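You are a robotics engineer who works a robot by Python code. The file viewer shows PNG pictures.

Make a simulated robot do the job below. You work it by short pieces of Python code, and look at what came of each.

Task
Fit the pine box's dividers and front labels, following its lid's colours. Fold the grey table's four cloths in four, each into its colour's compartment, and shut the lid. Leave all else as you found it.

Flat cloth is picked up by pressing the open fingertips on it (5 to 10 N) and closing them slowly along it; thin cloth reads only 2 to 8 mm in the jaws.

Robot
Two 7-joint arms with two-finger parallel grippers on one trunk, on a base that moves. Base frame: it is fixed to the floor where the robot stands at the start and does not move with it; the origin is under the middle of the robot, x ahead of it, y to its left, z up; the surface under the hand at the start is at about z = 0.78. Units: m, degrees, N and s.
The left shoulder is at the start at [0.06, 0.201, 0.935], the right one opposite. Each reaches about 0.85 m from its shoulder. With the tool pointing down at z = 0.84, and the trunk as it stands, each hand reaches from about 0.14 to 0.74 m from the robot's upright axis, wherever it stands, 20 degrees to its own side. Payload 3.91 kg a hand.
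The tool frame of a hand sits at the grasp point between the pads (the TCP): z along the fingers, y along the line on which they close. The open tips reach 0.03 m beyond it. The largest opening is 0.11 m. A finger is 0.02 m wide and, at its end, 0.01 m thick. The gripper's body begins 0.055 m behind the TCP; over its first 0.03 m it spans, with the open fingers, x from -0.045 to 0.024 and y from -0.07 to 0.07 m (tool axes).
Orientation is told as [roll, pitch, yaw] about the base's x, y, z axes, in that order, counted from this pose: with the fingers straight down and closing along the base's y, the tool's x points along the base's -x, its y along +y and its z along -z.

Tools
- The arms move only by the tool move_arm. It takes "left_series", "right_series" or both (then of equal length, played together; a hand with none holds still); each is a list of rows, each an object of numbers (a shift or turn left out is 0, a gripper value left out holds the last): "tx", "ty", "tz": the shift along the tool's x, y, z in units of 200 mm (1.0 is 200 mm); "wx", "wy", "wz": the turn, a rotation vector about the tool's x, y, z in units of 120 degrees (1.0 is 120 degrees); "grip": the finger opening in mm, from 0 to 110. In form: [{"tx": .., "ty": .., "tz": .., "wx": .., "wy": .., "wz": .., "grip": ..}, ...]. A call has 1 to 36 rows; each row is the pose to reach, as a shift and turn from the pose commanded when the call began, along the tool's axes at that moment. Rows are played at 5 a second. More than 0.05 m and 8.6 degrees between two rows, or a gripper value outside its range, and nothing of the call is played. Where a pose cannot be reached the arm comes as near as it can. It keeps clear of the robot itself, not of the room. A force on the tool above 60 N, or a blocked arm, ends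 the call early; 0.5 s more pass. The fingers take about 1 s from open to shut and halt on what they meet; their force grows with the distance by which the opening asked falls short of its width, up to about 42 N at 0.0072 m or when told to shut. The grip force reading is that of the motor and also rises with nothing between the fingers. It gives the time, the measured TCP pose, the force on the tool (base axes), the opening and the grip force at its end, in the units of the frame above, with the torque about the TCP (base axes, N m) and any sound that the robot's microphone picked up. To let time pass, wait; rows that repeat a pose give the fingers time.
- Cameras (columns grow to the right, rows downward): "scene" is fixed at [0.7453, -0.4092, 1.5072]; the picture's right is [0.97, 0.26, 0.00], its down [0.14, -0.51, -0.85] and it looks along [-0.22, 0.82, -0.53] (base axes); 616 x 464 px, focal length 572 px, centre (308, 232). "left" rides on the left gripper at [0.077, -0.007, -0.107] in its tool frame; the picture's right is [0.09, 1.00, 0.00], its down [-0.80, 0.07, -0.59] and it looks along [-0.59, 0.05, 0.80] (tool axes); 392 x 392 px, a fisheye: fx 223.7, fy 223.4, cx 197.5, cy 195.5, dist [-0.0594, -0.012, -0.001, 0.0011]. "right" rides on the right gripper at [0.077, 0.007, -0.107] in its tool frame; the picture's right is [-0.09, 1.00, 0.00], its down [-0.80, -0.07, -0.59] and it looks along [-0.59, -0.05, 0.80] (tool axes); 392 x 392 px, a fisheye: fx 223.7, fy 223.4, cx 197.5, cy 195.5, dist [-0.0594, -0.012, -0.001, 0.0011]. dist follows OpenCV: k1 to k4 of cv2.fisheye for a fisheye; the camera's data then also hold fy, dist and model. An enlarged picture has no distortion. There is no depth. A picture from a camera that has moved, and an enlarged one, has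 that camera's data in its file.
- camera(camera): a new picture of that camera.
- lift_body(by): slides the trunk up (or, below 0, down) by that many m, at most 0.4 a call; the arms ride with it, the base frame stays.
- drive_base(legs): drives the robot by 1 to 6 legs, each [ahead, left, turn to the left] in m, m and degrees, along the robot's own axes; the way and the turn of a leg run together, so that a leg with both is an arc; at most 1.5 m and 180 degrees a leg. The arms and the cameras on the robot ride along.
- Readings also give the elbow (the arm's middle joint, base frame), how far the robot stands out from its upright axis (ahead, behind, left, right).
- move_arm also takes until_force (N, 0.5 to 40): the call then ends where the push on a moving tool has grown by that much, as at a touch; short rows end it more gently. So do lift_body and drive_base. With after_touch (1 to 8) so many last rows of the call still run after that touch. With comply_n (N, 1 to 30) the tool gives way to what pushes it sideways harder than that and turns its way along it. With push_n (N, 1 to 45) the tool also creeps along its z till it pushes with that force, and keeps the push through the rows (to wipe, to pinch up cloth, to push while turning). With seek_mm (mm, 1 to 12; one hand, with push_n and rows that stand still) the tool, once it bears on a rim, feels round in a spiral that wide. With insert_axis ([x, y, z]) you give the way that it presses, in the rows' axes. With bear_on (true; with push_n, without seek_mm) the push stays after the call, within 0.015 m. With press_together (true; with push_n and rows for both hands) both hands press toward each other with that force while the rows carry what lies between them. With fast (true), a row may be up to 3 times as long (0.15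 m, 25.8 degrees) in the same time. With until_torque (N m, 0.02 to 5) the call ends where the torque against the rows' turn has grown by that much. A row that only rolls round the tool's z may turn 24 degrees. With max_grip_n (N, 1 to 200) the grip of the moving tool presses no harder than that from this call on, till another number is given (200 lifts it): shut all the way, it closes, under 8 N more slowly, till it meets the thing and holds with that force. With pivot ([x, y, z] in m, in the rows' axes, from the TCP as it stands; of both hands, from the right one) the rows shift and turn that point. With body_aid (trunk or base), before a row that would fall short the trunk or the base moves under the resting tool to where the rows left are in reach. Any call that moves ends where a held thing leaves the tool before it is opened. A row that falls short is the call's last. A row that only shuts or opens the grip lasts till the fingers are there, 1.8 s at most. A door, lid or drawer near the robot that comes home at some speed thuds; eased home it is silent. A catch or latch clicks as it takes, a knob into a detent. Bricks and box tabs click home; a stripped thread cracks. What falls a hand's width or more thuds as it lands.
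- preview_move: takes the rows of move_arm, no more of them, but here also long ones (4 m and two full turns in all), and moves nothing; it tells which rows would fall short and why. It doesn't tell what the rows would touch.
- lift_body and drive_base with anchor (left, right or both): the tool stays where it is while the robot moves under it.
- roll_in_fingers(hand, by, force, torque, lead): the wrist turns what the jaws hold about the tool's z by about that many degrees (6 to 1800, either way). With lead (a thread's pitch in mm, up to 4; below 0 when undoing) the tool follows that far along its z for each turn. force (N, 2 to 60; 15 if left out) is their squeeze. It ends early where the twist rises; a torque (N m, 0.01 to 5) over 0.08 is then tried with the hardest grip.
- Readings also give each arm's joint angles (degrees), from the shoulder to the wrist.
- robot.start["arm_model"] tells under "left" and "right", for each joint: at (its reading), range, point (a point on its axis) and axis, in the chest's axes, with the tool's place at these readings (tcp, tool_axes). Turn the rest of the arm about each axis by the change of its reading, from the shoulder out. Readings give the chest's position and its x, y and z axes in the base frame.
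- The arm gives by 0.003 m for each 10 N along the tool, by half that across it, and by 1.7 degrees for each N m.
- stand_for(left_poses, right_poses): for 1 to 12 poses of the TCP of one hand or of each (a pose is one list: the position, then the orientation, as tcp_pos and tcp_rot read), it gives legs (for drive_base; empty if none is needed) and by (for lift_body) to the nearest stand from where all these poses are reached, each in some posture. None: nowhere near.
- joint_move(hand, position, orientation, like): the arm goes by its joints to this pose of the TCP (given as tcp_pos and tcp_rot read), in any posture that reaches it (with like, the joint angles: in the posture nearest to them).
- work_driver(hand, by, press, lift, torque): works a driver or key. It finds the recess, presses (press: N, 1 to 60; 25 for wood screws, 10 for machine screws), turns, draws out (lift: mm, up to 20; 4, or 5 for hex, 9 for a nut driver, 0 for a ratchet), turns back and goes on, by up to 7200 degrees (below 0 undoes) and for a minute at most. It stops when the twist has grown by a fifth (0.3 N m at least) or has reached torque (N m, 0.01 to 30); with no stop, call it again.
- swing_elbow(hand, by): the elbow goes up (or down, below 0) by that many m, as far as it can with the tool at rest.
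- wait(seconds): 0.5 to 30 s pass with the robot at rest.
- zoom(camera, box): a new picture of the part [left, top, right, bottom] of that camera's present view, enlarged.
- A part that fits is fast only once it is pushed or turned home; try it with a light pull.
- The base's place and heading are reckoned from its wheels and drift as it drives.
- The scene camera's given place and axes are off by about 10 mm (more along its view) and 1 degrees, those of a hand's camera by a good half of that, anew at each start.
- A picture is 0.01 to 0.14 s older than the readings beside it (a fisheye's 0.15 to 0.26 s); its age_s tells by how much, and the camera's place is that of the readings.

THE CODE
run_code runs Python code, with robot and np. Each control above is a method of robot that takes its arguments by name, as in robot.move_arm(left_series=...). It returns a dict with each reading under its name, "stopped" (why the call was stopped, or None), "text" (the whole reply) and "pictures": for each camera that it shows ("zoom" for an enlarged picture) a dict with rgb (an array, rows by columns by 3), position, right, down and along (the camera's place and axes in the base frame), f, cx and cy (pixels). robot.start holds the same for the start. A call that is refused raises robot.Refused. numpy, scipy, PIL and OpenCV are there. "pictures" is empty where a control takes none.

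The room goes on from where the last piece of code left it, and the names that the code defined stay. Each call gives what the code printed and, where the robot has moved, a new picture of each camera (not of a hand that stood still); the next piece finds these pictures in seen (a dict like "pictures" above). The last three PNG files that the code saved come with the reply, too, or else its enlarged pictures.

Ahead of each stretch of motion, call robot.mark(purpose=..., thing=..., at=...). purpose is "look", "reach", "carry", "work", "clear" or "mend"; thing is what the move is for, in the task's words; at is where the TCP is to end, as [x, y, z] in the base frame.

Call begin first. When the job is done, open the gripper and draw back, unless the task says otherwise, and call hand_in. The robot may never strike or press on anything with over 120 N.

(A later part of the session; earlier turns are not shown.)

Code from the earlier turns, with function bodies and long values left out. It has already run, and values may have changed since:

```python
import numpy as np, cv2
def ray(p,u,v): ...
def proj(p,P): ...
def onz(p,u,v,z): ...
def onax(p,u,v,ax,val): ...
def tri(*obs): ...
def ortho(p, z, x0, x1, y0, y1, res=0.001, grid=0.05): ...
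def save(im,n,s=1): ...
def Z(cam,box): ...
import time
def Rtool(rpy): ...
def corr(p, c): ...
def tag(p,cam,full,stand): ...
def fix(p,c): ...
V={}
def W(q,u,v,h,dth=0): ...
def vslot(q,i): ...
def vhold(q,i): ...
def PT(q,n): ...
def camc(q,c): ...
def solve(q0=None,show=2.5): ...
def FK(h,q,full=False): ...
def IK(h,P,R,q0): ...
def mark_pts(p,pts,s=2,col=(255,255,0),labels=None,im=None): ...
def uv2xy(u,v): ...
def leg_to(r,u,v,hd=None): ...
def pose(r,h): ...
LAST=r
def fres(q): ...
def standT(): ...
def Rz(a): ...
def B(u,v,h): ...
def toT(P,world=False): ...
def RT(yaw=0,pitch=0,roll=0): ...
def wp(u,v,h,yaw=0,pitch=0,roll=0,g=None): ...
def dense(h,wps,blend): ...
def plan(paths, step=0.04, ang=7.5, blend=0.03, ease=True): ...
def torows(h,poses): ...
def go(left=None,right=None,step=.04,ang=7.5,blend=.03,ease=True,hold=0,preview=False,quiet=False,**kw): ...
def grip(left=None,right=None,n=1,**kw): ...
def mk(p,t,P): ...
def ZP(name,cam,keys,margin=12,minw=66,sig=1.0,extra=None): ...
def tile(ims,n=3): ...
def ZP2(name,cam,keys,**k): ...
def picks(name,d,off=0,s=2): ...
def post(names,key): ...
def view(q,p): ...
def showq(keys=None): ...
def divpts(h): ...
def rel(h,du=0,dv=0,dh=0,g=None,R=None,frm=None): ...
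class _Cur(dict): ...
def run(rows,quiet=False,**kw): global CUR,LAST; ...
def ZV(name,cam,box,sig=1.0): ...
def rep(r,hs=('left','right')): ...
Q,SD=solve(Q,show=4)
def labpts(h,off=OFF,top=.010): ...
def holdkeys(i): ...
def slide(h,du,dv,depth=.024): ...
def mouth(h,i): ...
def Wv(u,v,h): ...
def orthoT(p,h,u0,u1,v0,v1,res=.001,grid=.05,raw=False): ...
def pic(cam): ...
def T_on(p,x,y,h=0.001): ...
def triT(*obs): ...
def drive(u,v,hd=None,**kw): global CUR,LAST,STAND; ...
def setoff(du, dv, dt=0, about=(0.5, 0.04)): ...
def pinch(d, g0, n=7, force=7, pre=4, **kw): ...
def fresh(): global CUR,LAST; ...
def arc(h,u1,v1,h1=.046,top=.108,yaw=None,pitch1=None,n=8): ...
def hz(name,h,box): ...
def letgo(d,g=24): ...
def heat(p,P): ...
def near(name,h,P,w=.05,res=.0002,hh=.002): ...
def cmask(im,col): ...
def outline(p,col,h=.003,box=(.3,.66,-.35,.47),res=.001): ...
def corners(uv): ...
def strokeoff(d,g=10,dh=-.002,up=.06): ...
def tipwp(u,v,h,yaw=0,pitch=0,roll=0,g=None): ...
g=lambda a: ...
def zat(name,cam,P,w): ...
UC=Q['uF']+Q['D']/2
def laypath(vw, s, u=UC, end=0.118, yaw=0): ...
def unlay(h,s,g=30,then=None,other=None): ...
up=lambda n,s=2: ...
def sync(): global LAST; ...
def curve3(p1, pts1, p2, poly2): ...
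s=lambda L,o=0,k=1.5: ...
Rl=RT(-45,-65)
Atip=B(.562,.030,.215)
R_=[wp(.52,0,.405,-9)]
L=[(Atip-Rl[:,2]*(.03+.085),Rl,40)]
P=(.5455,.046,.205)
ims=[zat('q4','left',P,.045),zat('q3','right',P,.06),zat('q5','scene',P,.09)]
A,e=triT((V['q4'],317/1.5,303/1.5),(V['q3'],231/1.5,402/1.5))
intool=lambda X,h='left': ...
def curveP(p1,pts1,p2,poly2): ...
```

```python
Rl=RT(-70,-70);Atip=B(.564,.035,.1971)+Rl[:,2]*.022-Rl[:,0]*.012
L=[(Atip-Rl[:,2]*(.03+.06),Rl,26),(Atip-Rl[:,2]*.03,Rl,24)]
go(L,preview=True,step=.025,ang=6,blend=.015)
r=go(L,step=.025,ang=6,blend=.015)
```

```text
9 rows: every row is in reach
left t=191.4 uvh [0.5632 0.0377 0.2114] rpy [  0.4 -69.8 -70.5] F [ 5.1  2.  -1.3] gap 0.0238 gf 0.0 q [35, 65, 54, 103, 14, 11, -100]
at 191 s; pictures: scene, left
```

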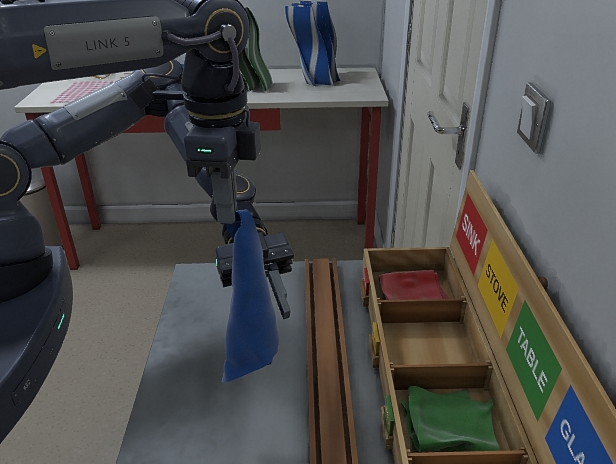

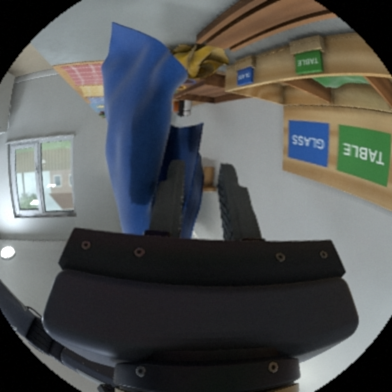

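```python
fresh()
P=(.565,.025,.205)
ims=[zat('q4','left',P,.035),zat('q3','right',P,.05),zat('q5','scene',P,.09)]
save(tile([up('q4',1.5),up('q3',1.5),ims[2]],3),'b.png')
```

```text
at 191 s; pictures: b.png
```

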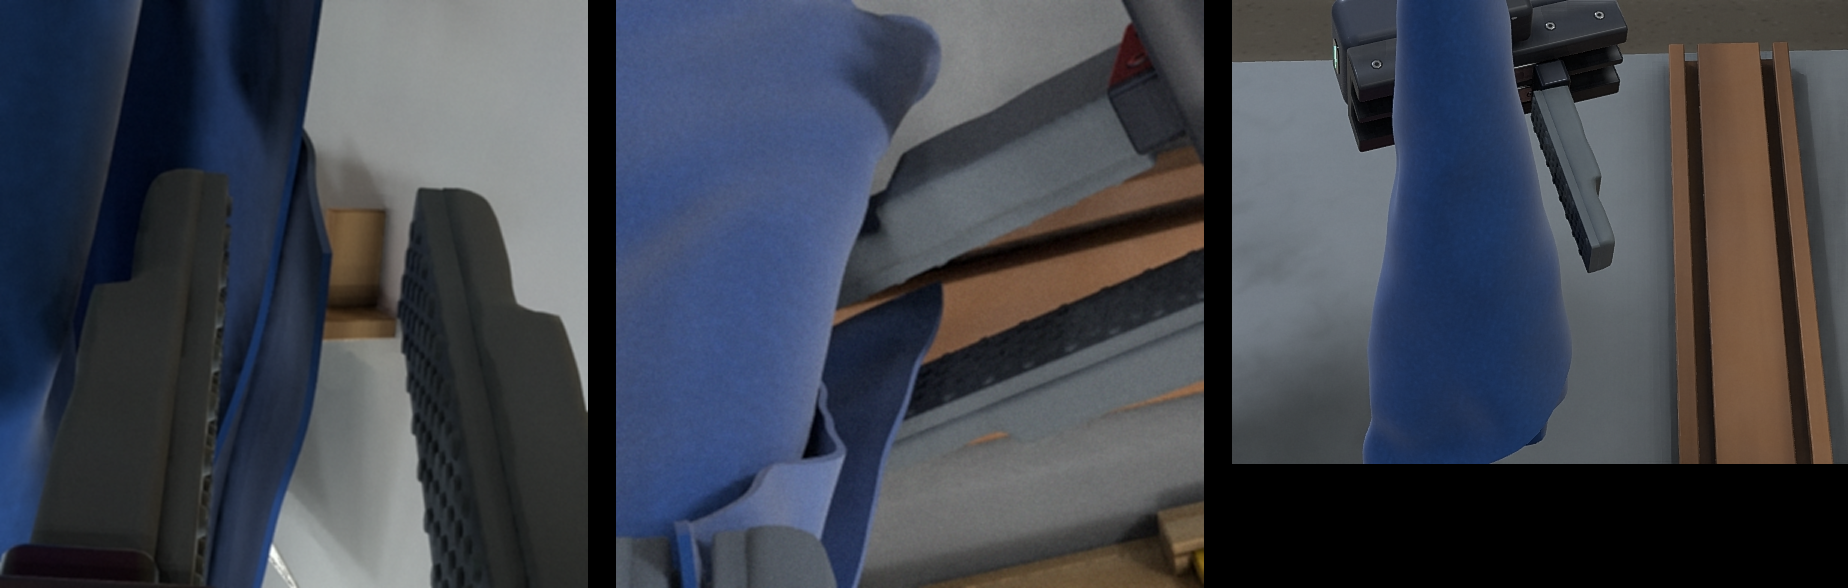

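```python
X,e=triT((V['q4'],330/1.5,252/1.5),(V['q3'],325/1.5,284/1.5));print('A',X,e,intool(X))
X,e=triT((pic('left'),203,123.5),(V['q5'],308,443));print('C',X,e,intool(X))
curveP(V['q4'],s([(290,190),(262,320),(235,400)]),V['q3'],s([(820,380),(828,400),(826,420),(838,445),(843,455)],616))
```

```text
A [0.5646 0.0345 0.1967] [0.0005, 0.0005] [0.0126 0.0002 0.0083]
C [ 0.5763 -0.0318  0.1586] [0.0127, 0.0127] [ 0.0255 -0.0114  0.0837]
[0.5744 0.0068 0.1955] [0.0036, 0.0036] [0.0036 0.     0.0363] [136. 253.]
[0.5688 0.0082 0.2129] [0.0015, 0.0015] [-0.0116 -0.0047  0.0273] [136. 253.]
[0.5646 0.0089 0.2241] [0.0008, 0.0008] [-0.0214 -0.0084  0.0215] [136. 253.]
at 191 s; pictures: none, as the robot has not moved
```

```python
P,R=pose(LAST,'left')
mk('work','blue cloth',B(.45,.15,.31))
r=run({'left':torows('left',[(P-R[:,2]*.004,R,14),(P-R[:,2]*.004,R,0),(P-R[:,2]*.004,R,0)])},max_grip_n=30)
L=[wp(.535,.10,.245,-78,-52),wp(.48,.135,.29,-86,-25),wp(.45,.15,.31,-90,0)]
R_=[wp(.505,-.02,.385,25),wp(.475,-.04,.345,60),wp(.45,-.055,.31,90)]
go(L,R_,preview=True,step=.025,ang=6,blend=.02)
if r['left_finger_gap']>.0008: r=go(L,R_,step=.025,ang=6,blend=.02)
```

```text
left t=193.5 uvh [0.5619 0.0411 0.2126] rpy [  0.3 -70.  -70.4] F [ 5.3  2.  -1.2] gap 0.0018 gf 25.7 q [36, 65, 54, 103, 13, 12, -100]
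18 rows: every row is in reach
left t=198.1 uvh [0.4497 0.1487 0.3104] rpy [  0.1   0.1 -89.7] F [ 2.5  1.2 -0.9] gap 0.0018 gf 25.5 q [-10, 23, 19, 101, -27, 69, -50]
right t=198.1 uvh [ 0.449  -0.0538  0.3095] rpy [ 0.2 -0.2 89.8] F [0.5 0.6 1.1] gap 0.0024 gf 25.4 q [-10, 23, 18, 101, -26, 69, -50]
at 198 s; pictures: scene, right, left
```

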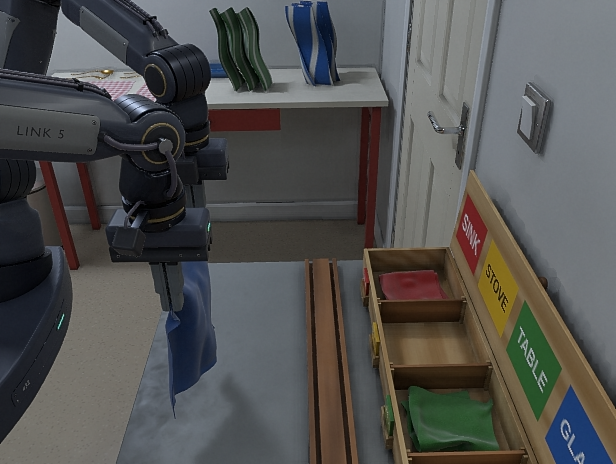

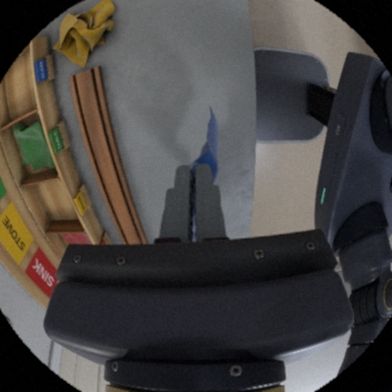

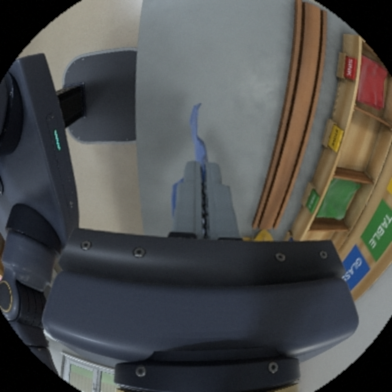

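```python
time.sleep(2);fresh()
P=(.45,.05,.17)
a=zat('p5','scene',P,.17);b=hz('p4','left',[130,90,280,240]);c=hz('p3','right',[120,90,270,240])
save(tile([b,c,a],3),'b.png')
```

```text
at 199 s; pictures: b.png
```

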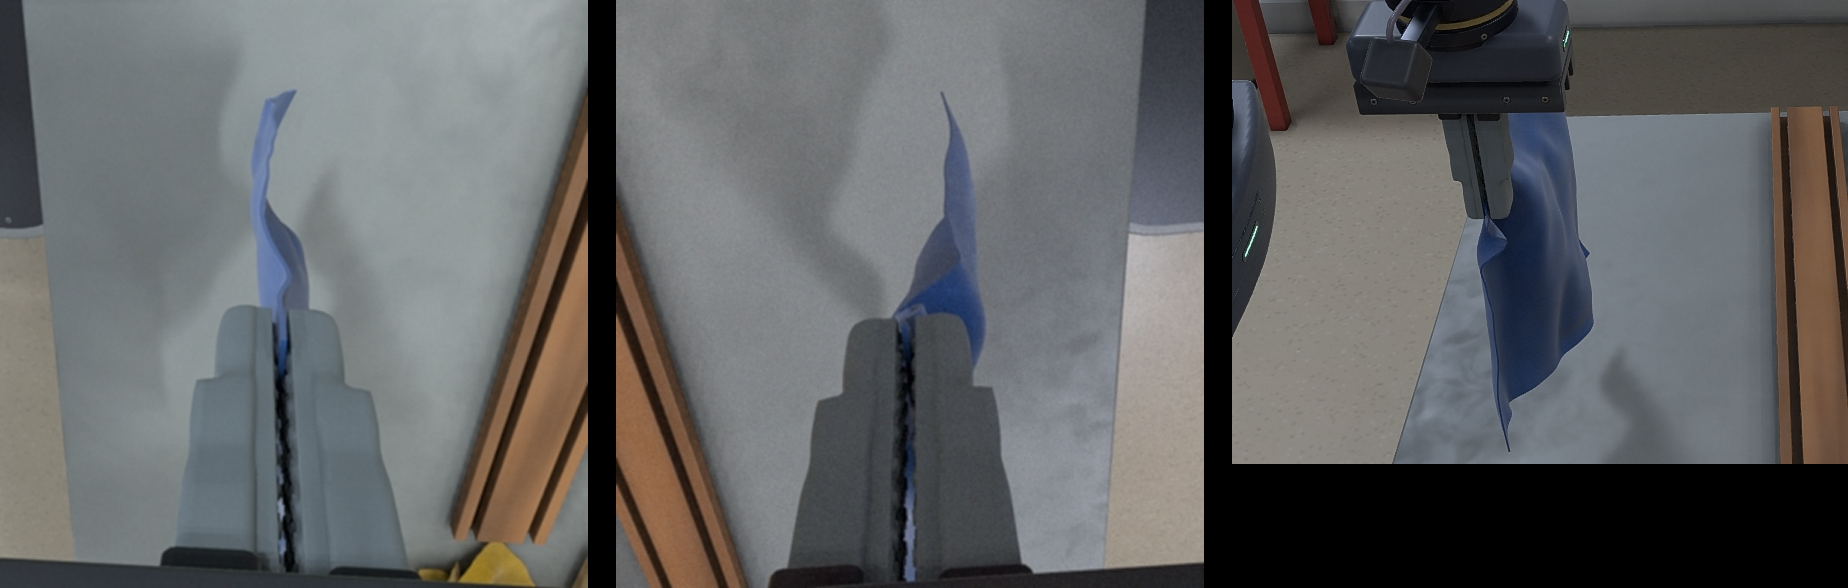

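```python
print(triT((V['p3'],325/1.5,92/1.5),(V['p5'],277,451)),triT((V['p4'],296/1.5,91/1.5),(V['p5'],357,255)))
L=[wp(.36,.157,.29,-90),wp(.31,.160,.22,-90),wp(.305,.160,.17,-90)];R_=[wp(.36,-.058,.29,90),wp(.31,-.060,.22,90),wp(.305,-.060,.17,90)]
go(L,R_,preview=True)
```

```text
(array([ 0.4341, -0.0611,  0.0726]), [0.0001, 0.0001]) (array([0.4633, 0.152 , 0.0571]), [0.0004, 0.0004])
8 rows: every row is in reach
at 199 s; pictures: scene
```

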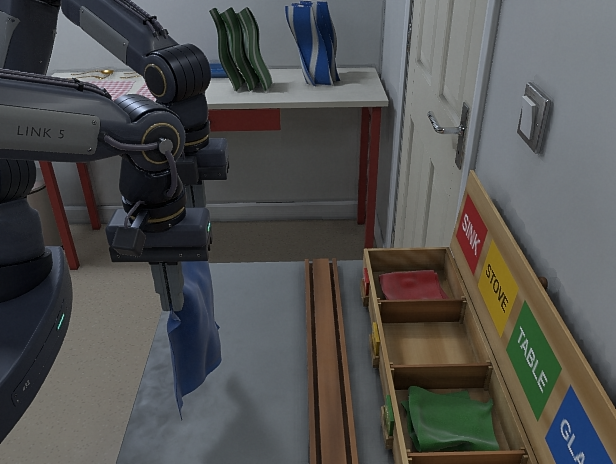

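```python
def both(pts,vl,vr):
    return [tipwp(u,vl,h,-90,0,-t) for u,h,t in pts],[tipwp(u,vr,h,90,0,t) for u,h,t in pts]
L,R_=both([(.33,.285,0),(.295,.255,0),(.295,.15,0),(.37,.095,0),(.47,.055,0),(.56,.032,0),(.598,.026,0)],.158,-.060)
go(L,R_,preview=True,step=.025,blend=.025)
mk('work','blue cloth',L[-1][0]);r=go(L,R_,step=.025,blend=.025)
```

```text
26 rows: every row is in reach
left t=204.4 uvh [0.5981 0.1587 0.056 ] rpy [  0.2  -0.1 -90.2] F [ 2.6 -0.5 -0.8] gap 0.0018 gf 25.3 q [0, 65, 13, 76, -43, 50, -54]
right t=204.4 uvh [ 0.5983 -0.0587  0.0558] rpy [ 0.1 -0.3 90.3] F [-0.1  1.9  1.3] gap 0.0024 gf 25.5 q [1, 65, 14, 75, -43, 51, -54]
at 204 s; pictures: scene, right, left
```

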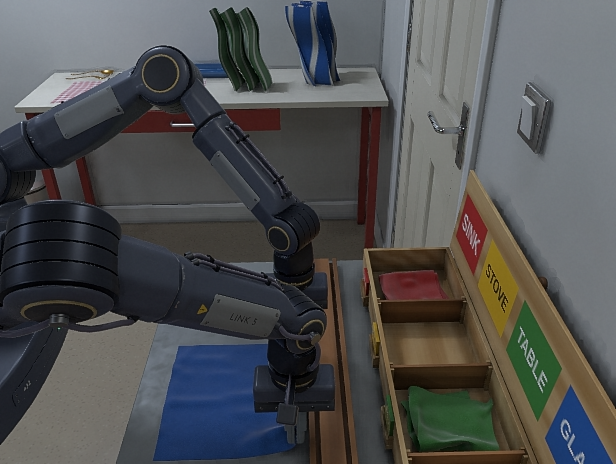

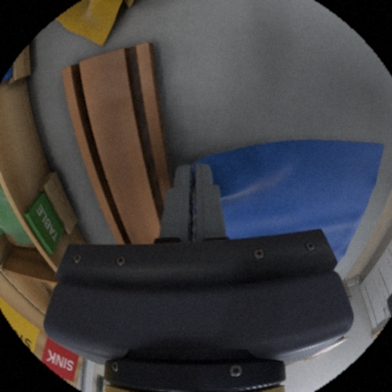

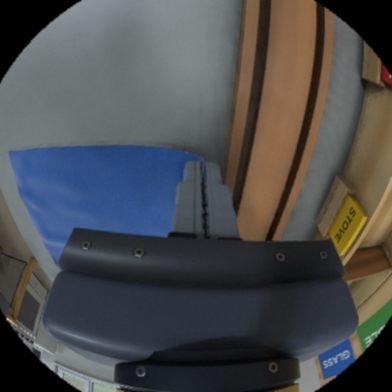

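```python
fresh()
save(tile([orthoT(pic(c),.003,.32,.66,-.14,.24,.0007,.02) for c in('left','right','scene')],3),'b.png')
```

```text
at 204 s; pictures: b.png
```

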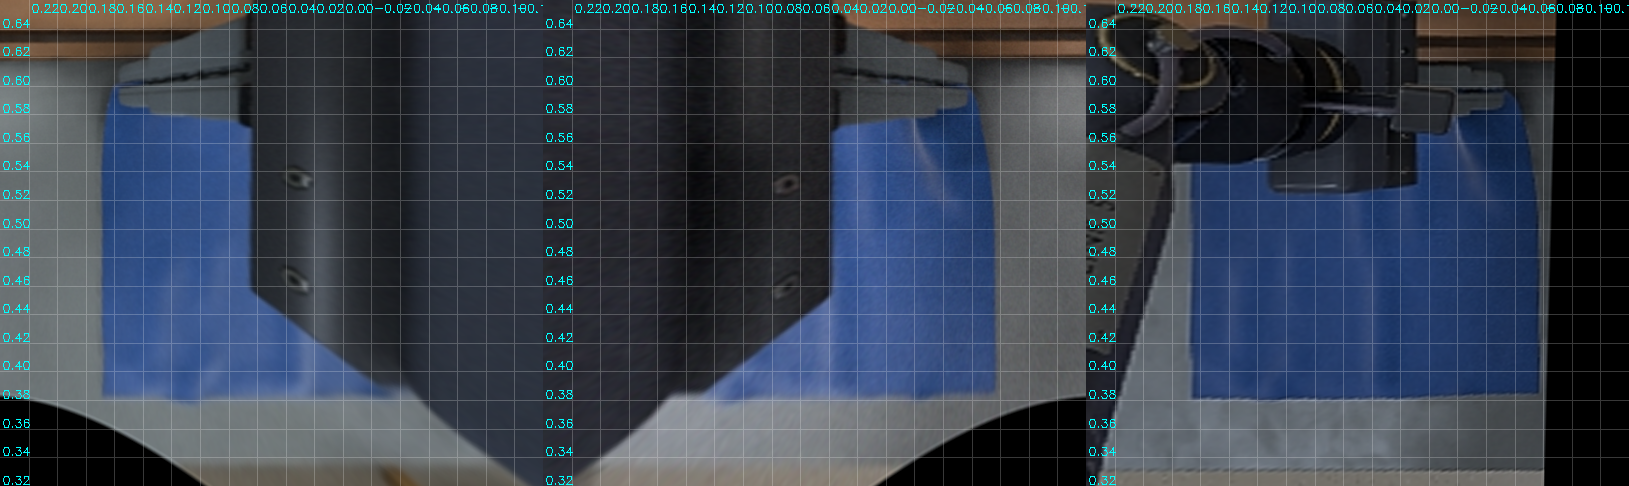

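```python
def tipnow(h):
    P,R=pose(LAST,h);return toT(P+R[:,2]*.03)
def arcT(h,u1,v1,h1=.018,top=.075,tilt=25,n=8):
    a=tipnow(h);out=[];sg_=-1 if h=='left' else 1;d=np.sign(u1-a[0])
    for k in range(1,n+1):
        t=np.pi*k/n;s_=.8*(1-np.cos(t))/2+.2*k/n
        hh=a[2]+(h1-a[2])*s_+(top-(a[2]+h1)/2)*np.sin(t)
        out.append(tipwp(a[0]+(u1-a[0])*s_,a[1]+(v1-a[1])*s_,hh,90*sg_,0,sg_*d*tilt*k/n))
    return out
L=arcT('left',.405,.157);R_=arcT('right',.411,-.0595)
go(L,R_,preview=True,step=.025,blend=0)
mk('work','blue cloth',L[-1][0]);r=go(L,R_,step=.025,blend=0)
```

```text
12 rows: every row is in reach
left t=207.3 uvh [0.3925 0.1569 0.0458] rpy [ 24.8   0.4 -90.1] F [ 3.4  0.1 -0.9] gap 0.0018 gf 25.0 q [-14, 57, 0, 135, -140, 40, 62]
right t=207.3 uvh [ 0.3983 -0.0591  0.0447] rpy [-25.    0.1  90.2] F [0.1 1.7 0.6] gap 0.0024 gf 24.7 q [-13, 57, 1, 134, -139, 40, 61]
at 207 s; pictures: scene, right, left
```

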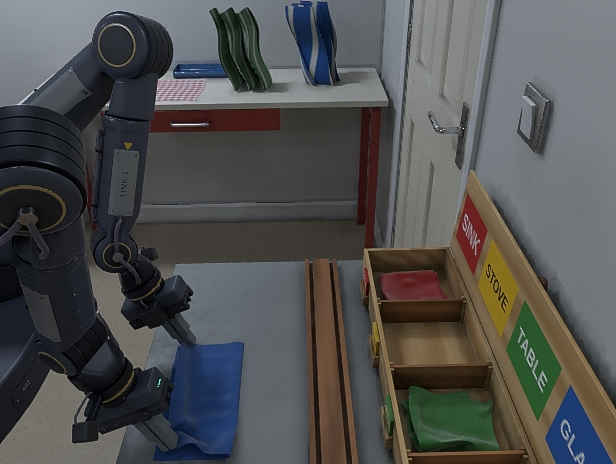

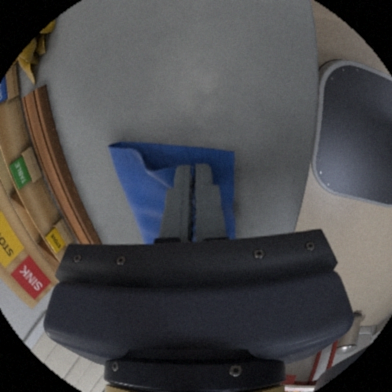

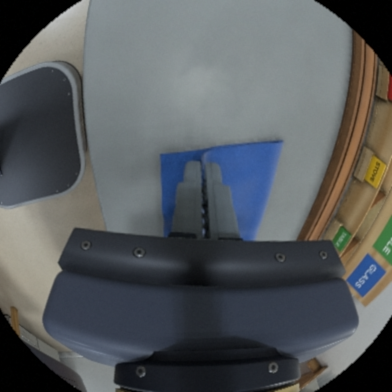

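```python
fresh()
a=hz('p3','left',[130,90,310,240]);b=hz('p4','right',[80,90,260,240])
save(tile([a,b],2),'a.png')
save(tile([orthoT(pic(c),.003,.34,.56,-.12,.22,.0006,.02) for c in('left','right','scene')],3),'b.png')
```

```text
at 207 s; pictures: a.png, b.png
```

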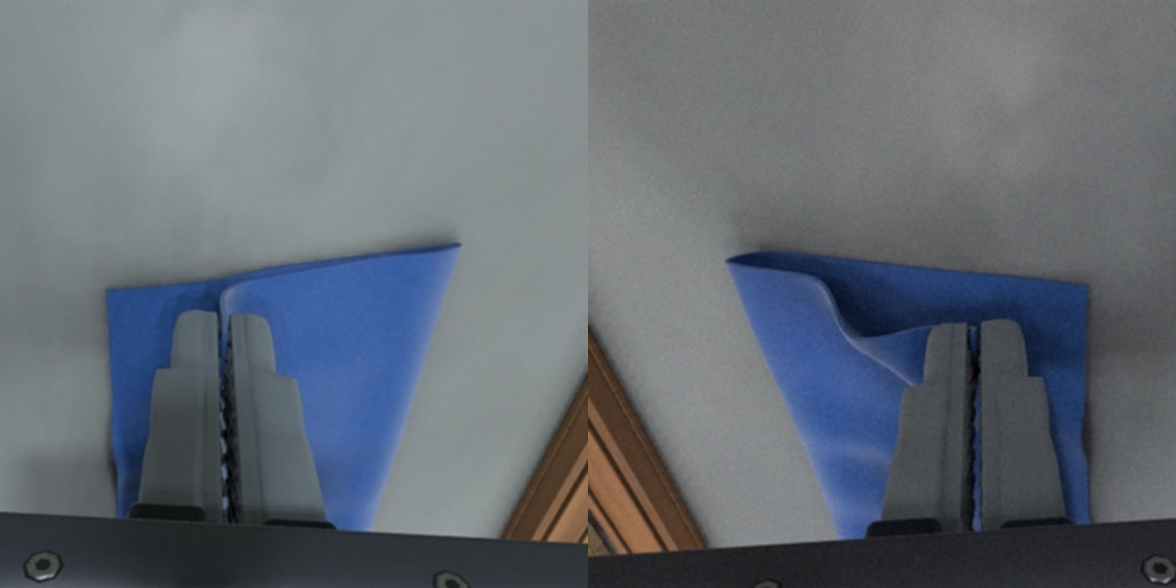

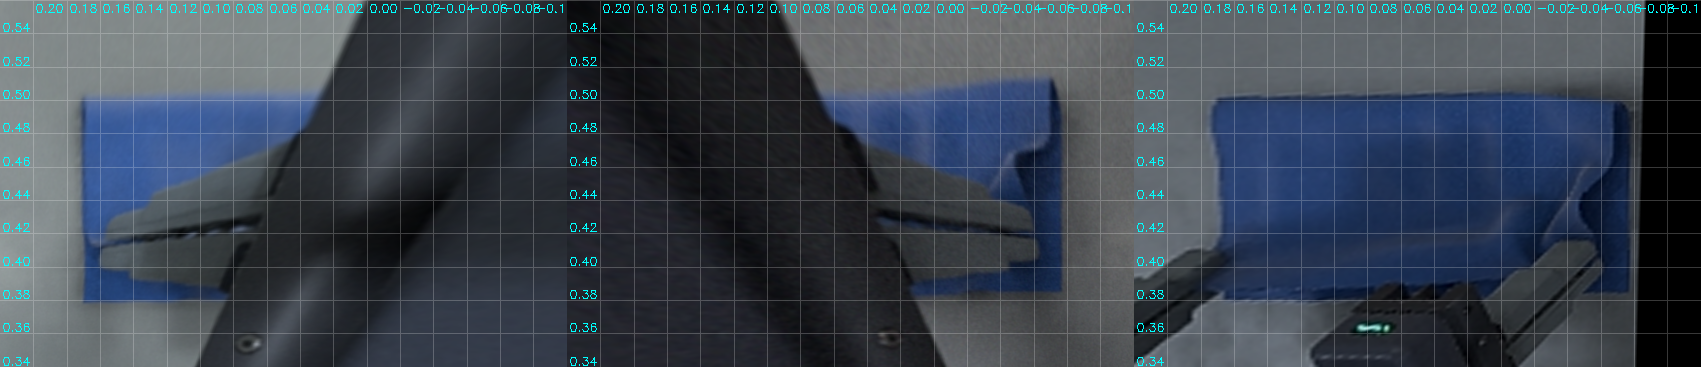

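```python
def release2(adj,g=30):
    rows={}
    for h,(du,dv) in adj.items():
        P,R=pose(LAST,h);P=P+standT()[0].T@Rz(Q['th'])@[du,dv,0];y=R[:,1]*np.sign(R[2,1])
        rows[h]=torows(h,[(P,R,None)]+[(P+y*(g/1000-.003)/2*k,R,3+(g-3)*k) for k in(.4,.8,1,1)]+[(P+y*(g/1000-.003)/2-R[:,2]*d,R,g) for d in(.012,.03,.05)])
    return run(rows)
mk('clear','blue cloth',B(.38,.157,.10));r=release2({'left':(0,0),'right':(-.006,0)})
L=[wp(.42,.26,.16,-80,0,0,g=30),wp(.45,.33,.17,-70,0,0,g=30)];R_=[wp(.42,0,.12,45,0,0,g=40),wp(.443,.046,.08,0,g=44)]
go(L,R_,preview=True)
mk('reach','blue cloth',B(.443,.046,.036));r=go(L,R_,blend=.025)
```

```text
left t=209.6 uvh [0.384  0.1564 0.0966] rpy [ 25.    0.3 -89.7] F [ 3.4  1.2 -0.7] gap 0.0297 gf 0.1 q [-21, 45, -1, 139, -130, 34, 56]
right t=209.6 uvh [ 0.3831 -0.059   0.0951] rpy [-25.1   0.   89.8] F [0.1 0.4 0.8] gap 0.0297 gf 0.1 q [-19, 46, 2, 139, -129, 36, 56]
15 rows: every row is in reach
left t=213.2 uvh [0.4504 0.331  0.1698] rpy [ -0.3  -0.2 -70.1] F [ 2.2  0.9 -0.8] gap 0.0297 gf 0.0 q [11, 26, 2, 111, -30, 44, -57]
right t=213.2 uvh [0.4431 0.0466 0.0798] rpy [-0.2  0.  -0.2] F [0.2 0.5 0. ] gap 0.0437 gf 0.0 q [-27, 57, 0, 103, -34, 34, 58]
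at 213 s; pictures: scene, right, left
```

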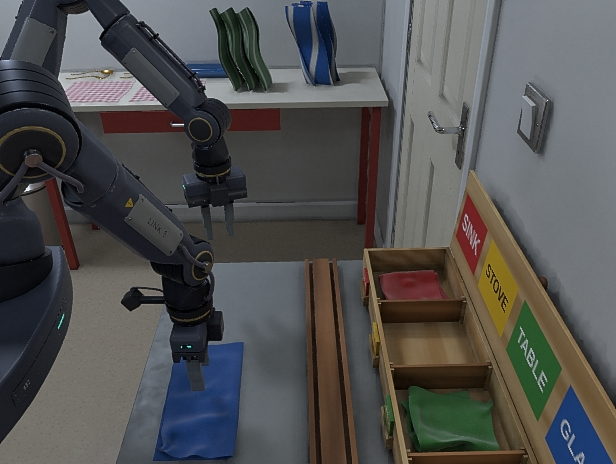

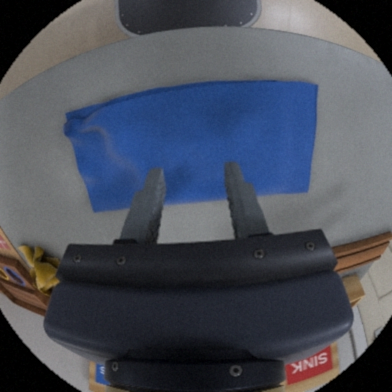

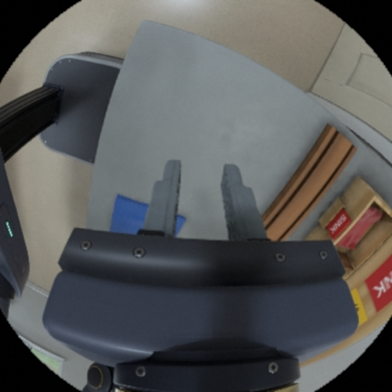

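```python
fresh()
a=hz('p3','right',[50,70,340,240]);b=zat('p5','scene',(.44,.03,0),.13)
save(tile([a,b],2),'a.png')
save(tile([orthoT(pic(c),.004,.34,.56,-.12,.22,.0006,.02) for c in('left','right','scene')],3),'b.png')
```

```text
at 213 s; pictures: a.png, b.png
```

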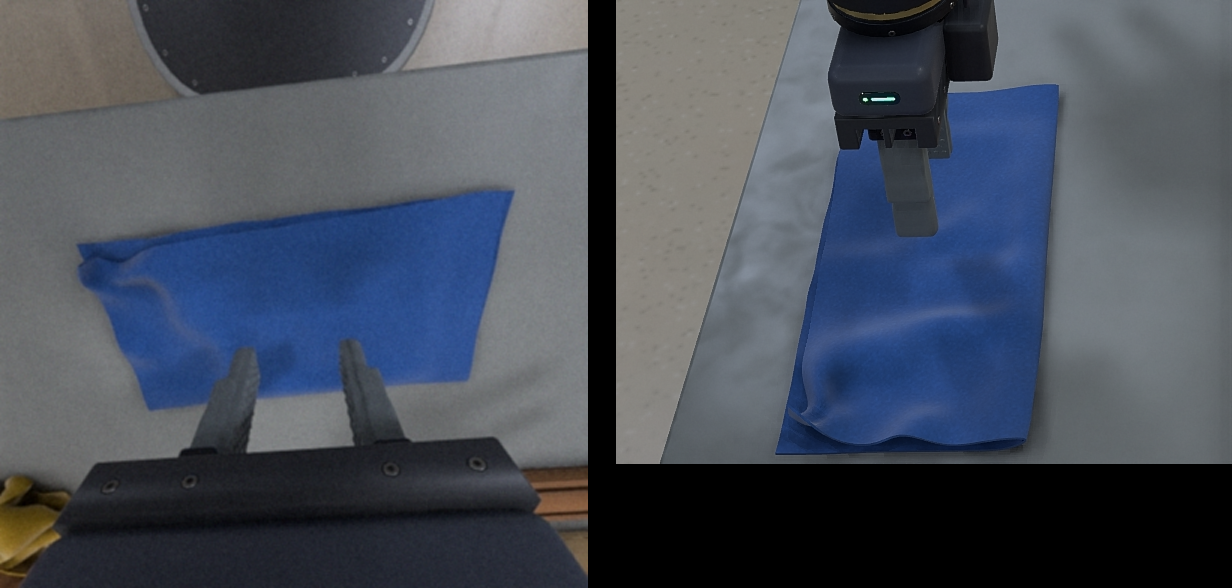

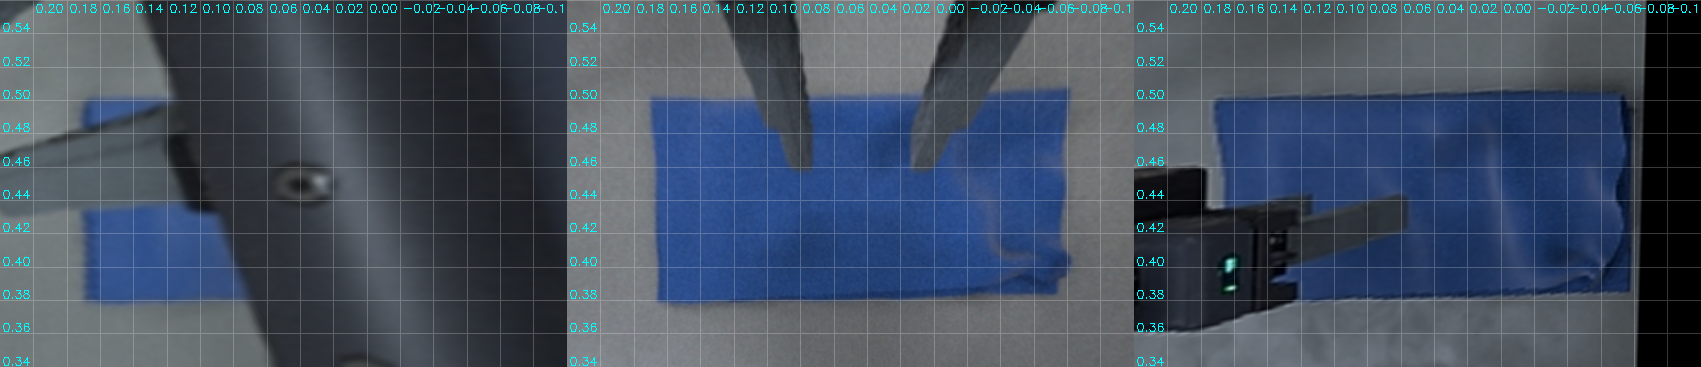

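```python
r=go(right=[wp(.442,.0455,.0385,.8,g=44)],step=.025)
mk('work','blue cloth',B(.442,.0455,.035));r=pinch({'right':(0,0)},44,n=9,force=8,pre=3)
```

```text
right t=214.7 uvh [0.4419 0.0454 0.0389] rpy [-0.3  0.1  0.8] F [0.1 0.3 0. ] gap 0.0437 gf 0.2 q [-27, 62, -2, 102, -35, 29, 58]
right t=219.9 uvh [0.4425 0.0456 0.036 ] rpy [ 0.4 -0.1  1.3] F [0.9 1.2 7.1] gap 0.007 gf 23.4 q [-26, 63, -2, 102, -36, 28, 57]
at 220 s; pictures: scene, right
```

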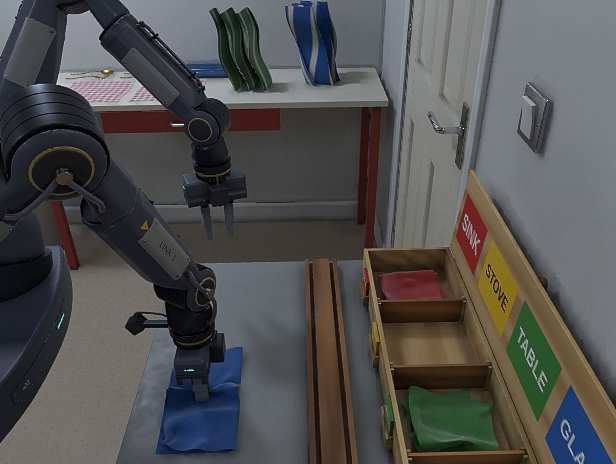

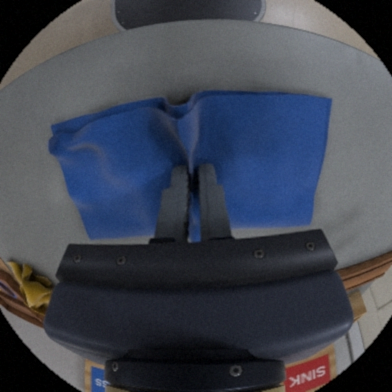

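```python
fresh()
ZV('p5','scene',[130,325,315,464])
save(tile([orthoT(p,.003,.34,.56,-.12,.22,.0006,.02) for p in(pic('right'),V['p5'])]+[V['p5']['rgb']],3),'b.png')
```

```text
at 220 s; pictures: b.png
```

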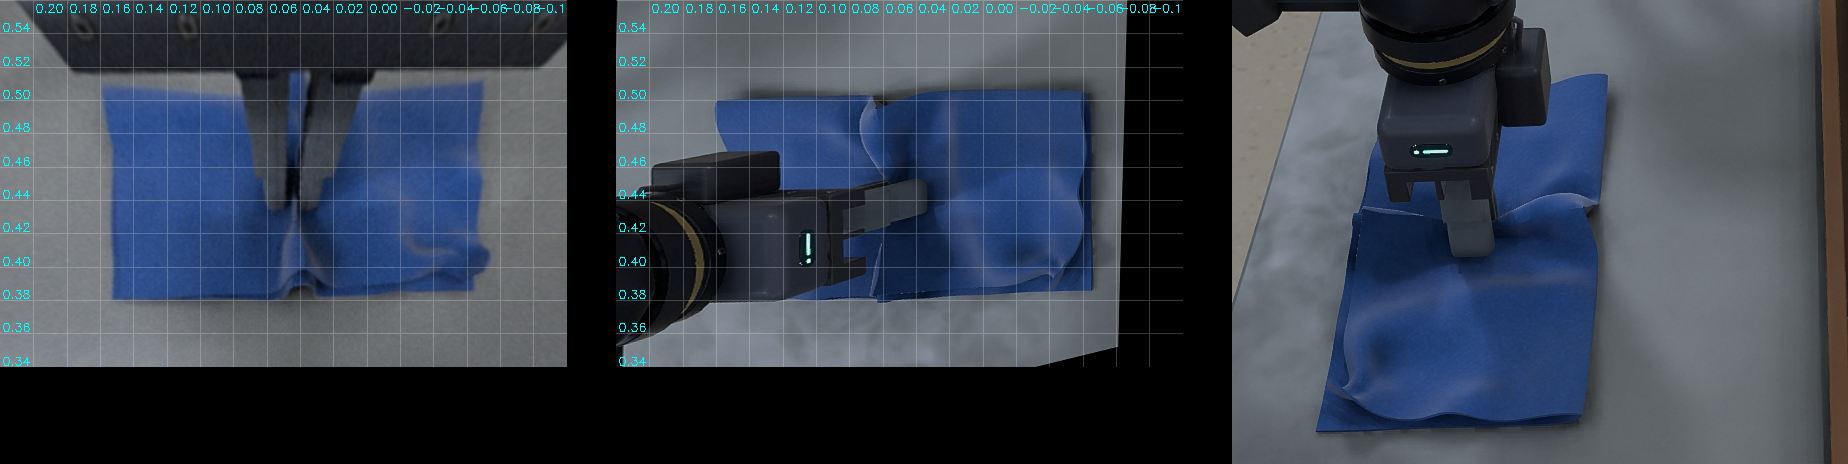

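```python
R_=[wp(.4425,.0455,.16,.8),wp(.48,.02,.215,0),wp(.55,-.02,.225,0)]
mk('carry','blue cloth',B(UC,-.24,.055));r=go(right=R_,step=.025,blend=.03)
r=drive(.17,.045)
```

```text
right t=222.9 uvh [ 0.5496 -0.0203  0.2221] rpy [-0.5 -0.1 -0.2] F [ 0.1  0.2 -0.2] gap 0.0035 gf 22.7 q [-17, 44, 4, 84, -25, 62, 34]
left t=224.6 uvh [0.5885 0.3314 0.1696] rpy [ -0.3  -0.2 -70.1] F [ 2.1  1.2 -0.9] gap 0.0297 gf 0.0 q [11, 26, 2, 111, -30, 44, -57]
right t=224.6 uvh [ 0.6878 -0.0201  0.2219] rpy [-0.5  0.  -0.1] F [ 0.2  0.3 -0.3] gap 0.0035 gf 22.9 q [-17, 44, 4, 84, -25, 62, 34]
base [0.17  0.046] 16.4
at 225 s; pictures: scene, right, left
```

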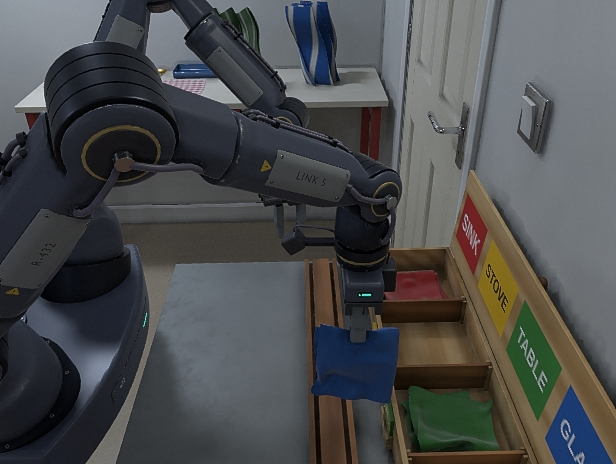

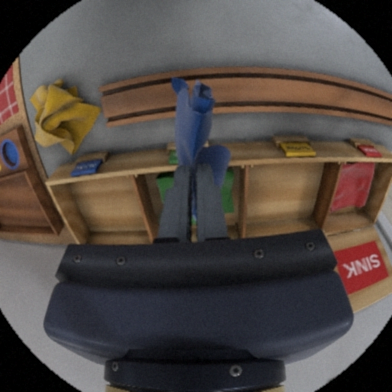

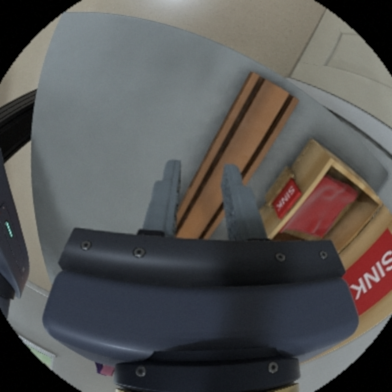

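```python
fresh();sync()
def boxcheck(h,v0,v1):
    res=.0005;im=orthoT(pic(h),Q['H'],.72,.94,v0,v1,res,0)
    px=lambda u,v:(int(round((v1-v)/res)),int(round((.94-u)/res)))
    for i in(1,2,3): cv2.line(im,px(.755,vslot(Q,i)),px(.91,vslot(Q,i)),(255,0,255),1)
    cv2.rectangle(im,px(Q['uF'],Q['vL']),px(Q['uF']+Q['D'],vslot(Q,4)-.004),(255,0,255),1)
    return im
save(tile([boxcheck('right',-.32,.1),zat('p5','scene',(.69,-.02,.14),.11)],2),'a.png')
```

```text
left sync [-0.7  0.3  0.4]
right sync [-0.7 -0.1  0.5]
at 226 s; pictures: a.png
```

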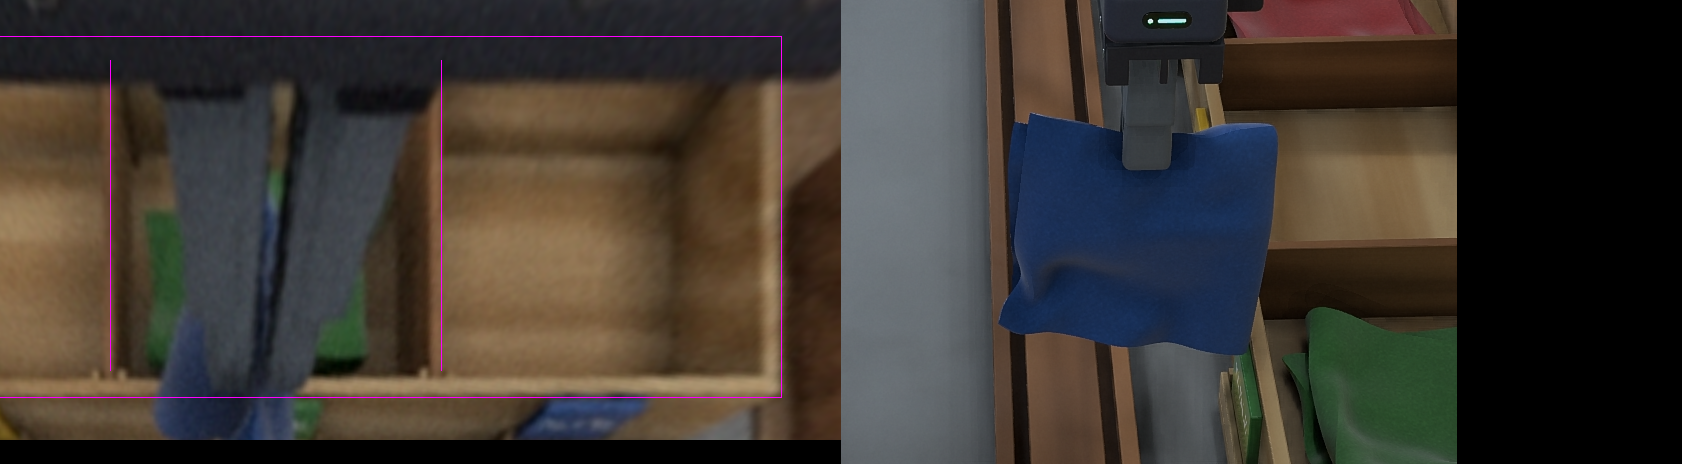

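```python
setoff(-.0015,-.002)
R_=laypath(vslot(Q,3)-.0025,-1,u=UC+.004,end=.116)
go(right=R_,preview=True,step=.025,blend=.012)
r=go(right=R_,step=.025,blend=.012)
```

```text
18 rows: every row is in reach
right t=230.6 uvh [ 0.8367 -0.2525  0.0548] rpy [27.9  0.2 -0. ] F [0.3 0.1 0.2] gap 0.0035 gf 22.7 q [22, 82, 16, 20, -8, 81, -18]
at 231 s; pictures: scene, right
```

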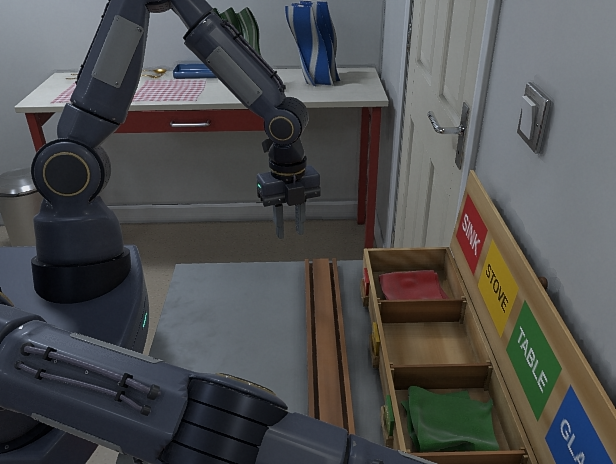

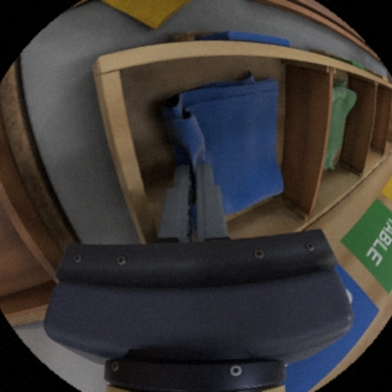

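```python
fresh()
save(hz('p3','right',[110,60,310,250]),'a.png')
save(tile([up('zye'),up('y2')],2),'b.png')
save(tile([orthoT(V[n],.003,.55,.76,-.36,-.14,.0004,.02) for n in('zye','y1','y2')],3),'c.png')
for n in('zye','y1','y2','zbl2','u1'): print(n,toT(view(Q,V[n])['position'],True).round(3))
```

```text
zye [ 0.276 -0.098  0.48 ]
y1 [ 0.544 -0.162  0.26 ]
y2 [ 0.641 -0.196  0.202]
zbl2 [0.389 0.222 0.503]
u1 [ 0.544 -0.162  0.26 ]
at 231 s; pictures: a.png, b.png, c.png
```

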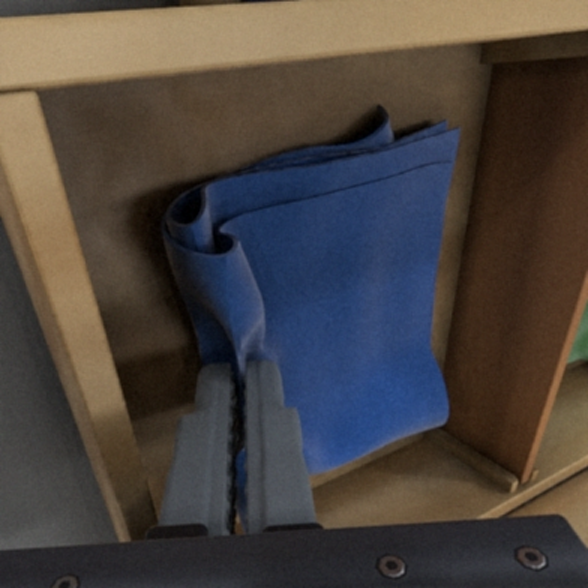

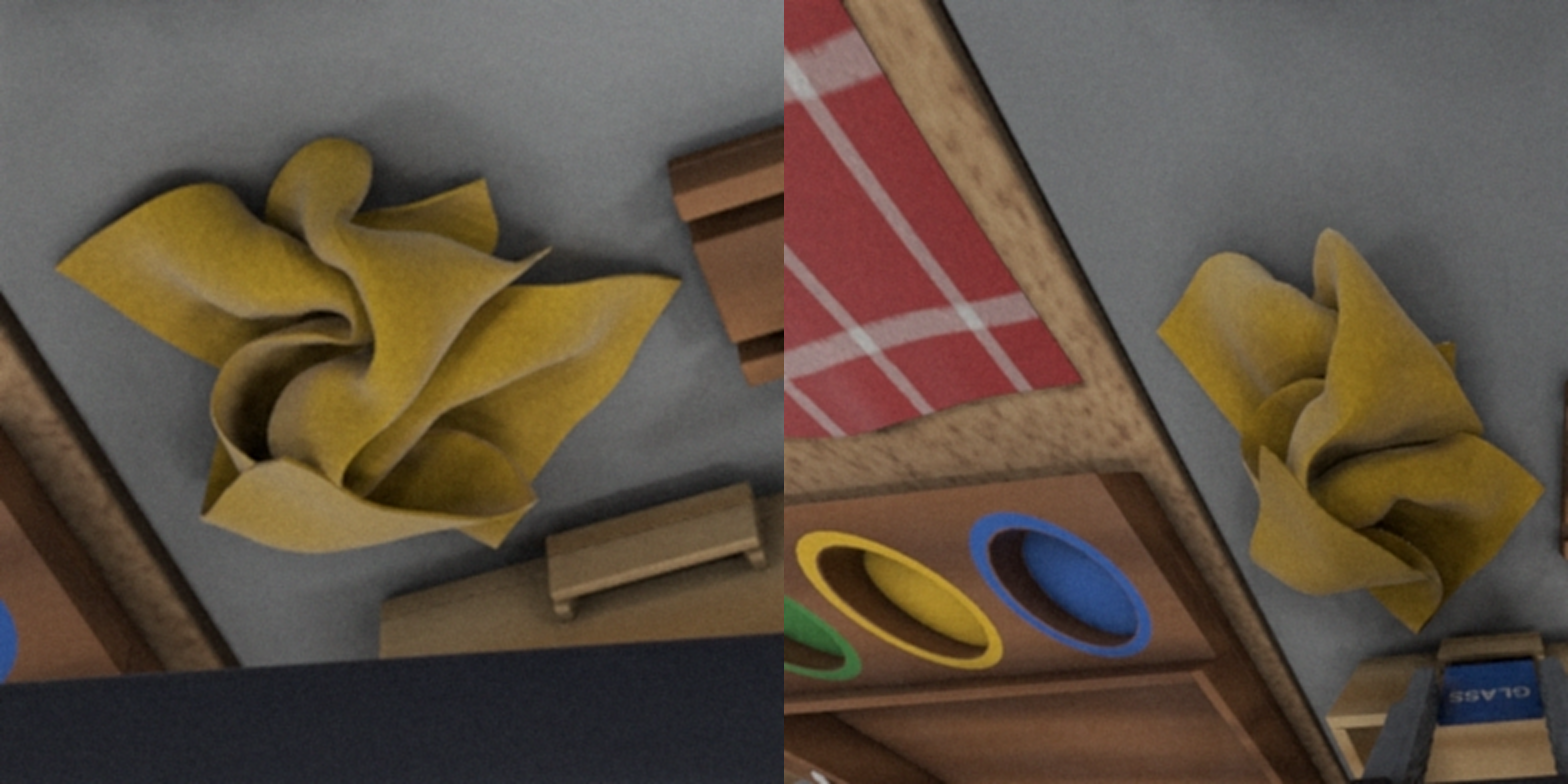

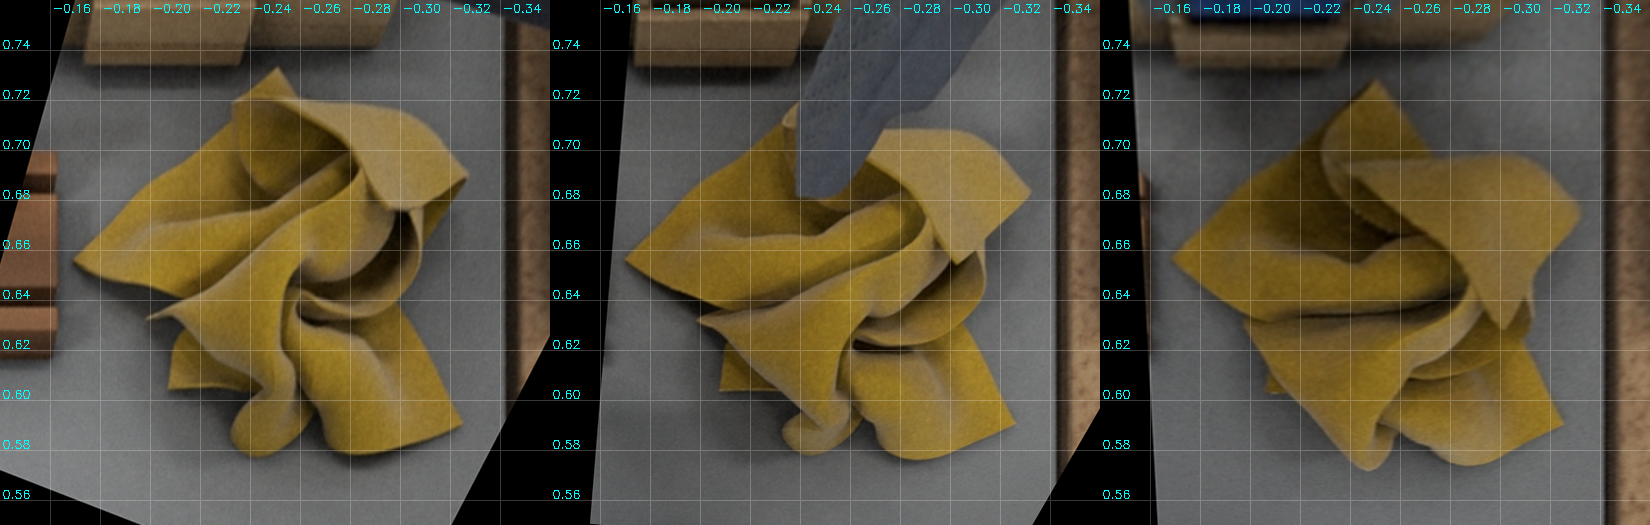

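```python
mk('clear','blue cloth',B(.80,-.27,.16))
R_=unlay('right',-1)+[wp(.79,-.26,.17,10,0,10,g=30)]
r=go(right=R_,step=.03,blend=.01)
```

```text
right t=233.5 uvh [ 0.7891 -0.2608  0.1693] rpy [10.1 -0.3  9.9] F [0.6 0.2 0. ] gap 0.0304 gf 0.0 q [16, 56, 10, 54, -20, 72, -14]
at 233 s; pictures: scene, right
```

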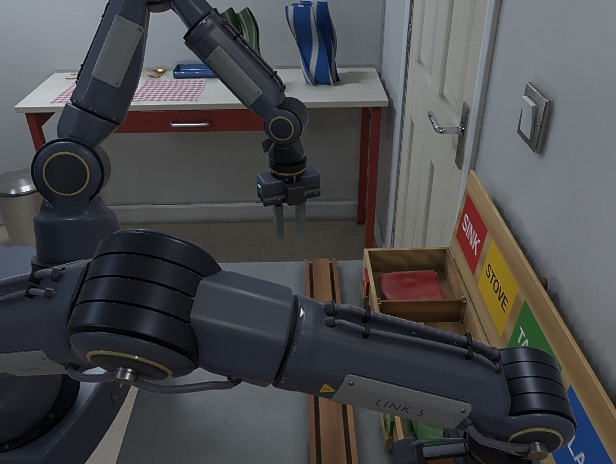

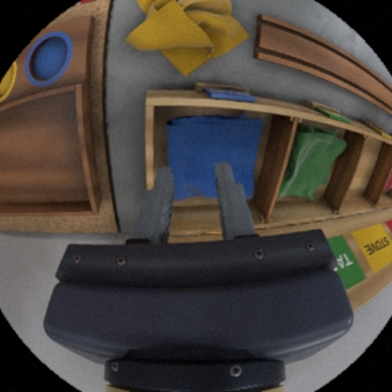

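```python
fresh()
a=hz('bl1','right',[120,50,290,220]);ZV('y3','right',[60,0,250,110])
save(tile([a,up('y3',1.5)],2),'a.png')
```

```text
at 233 s; pictures: a.png
```

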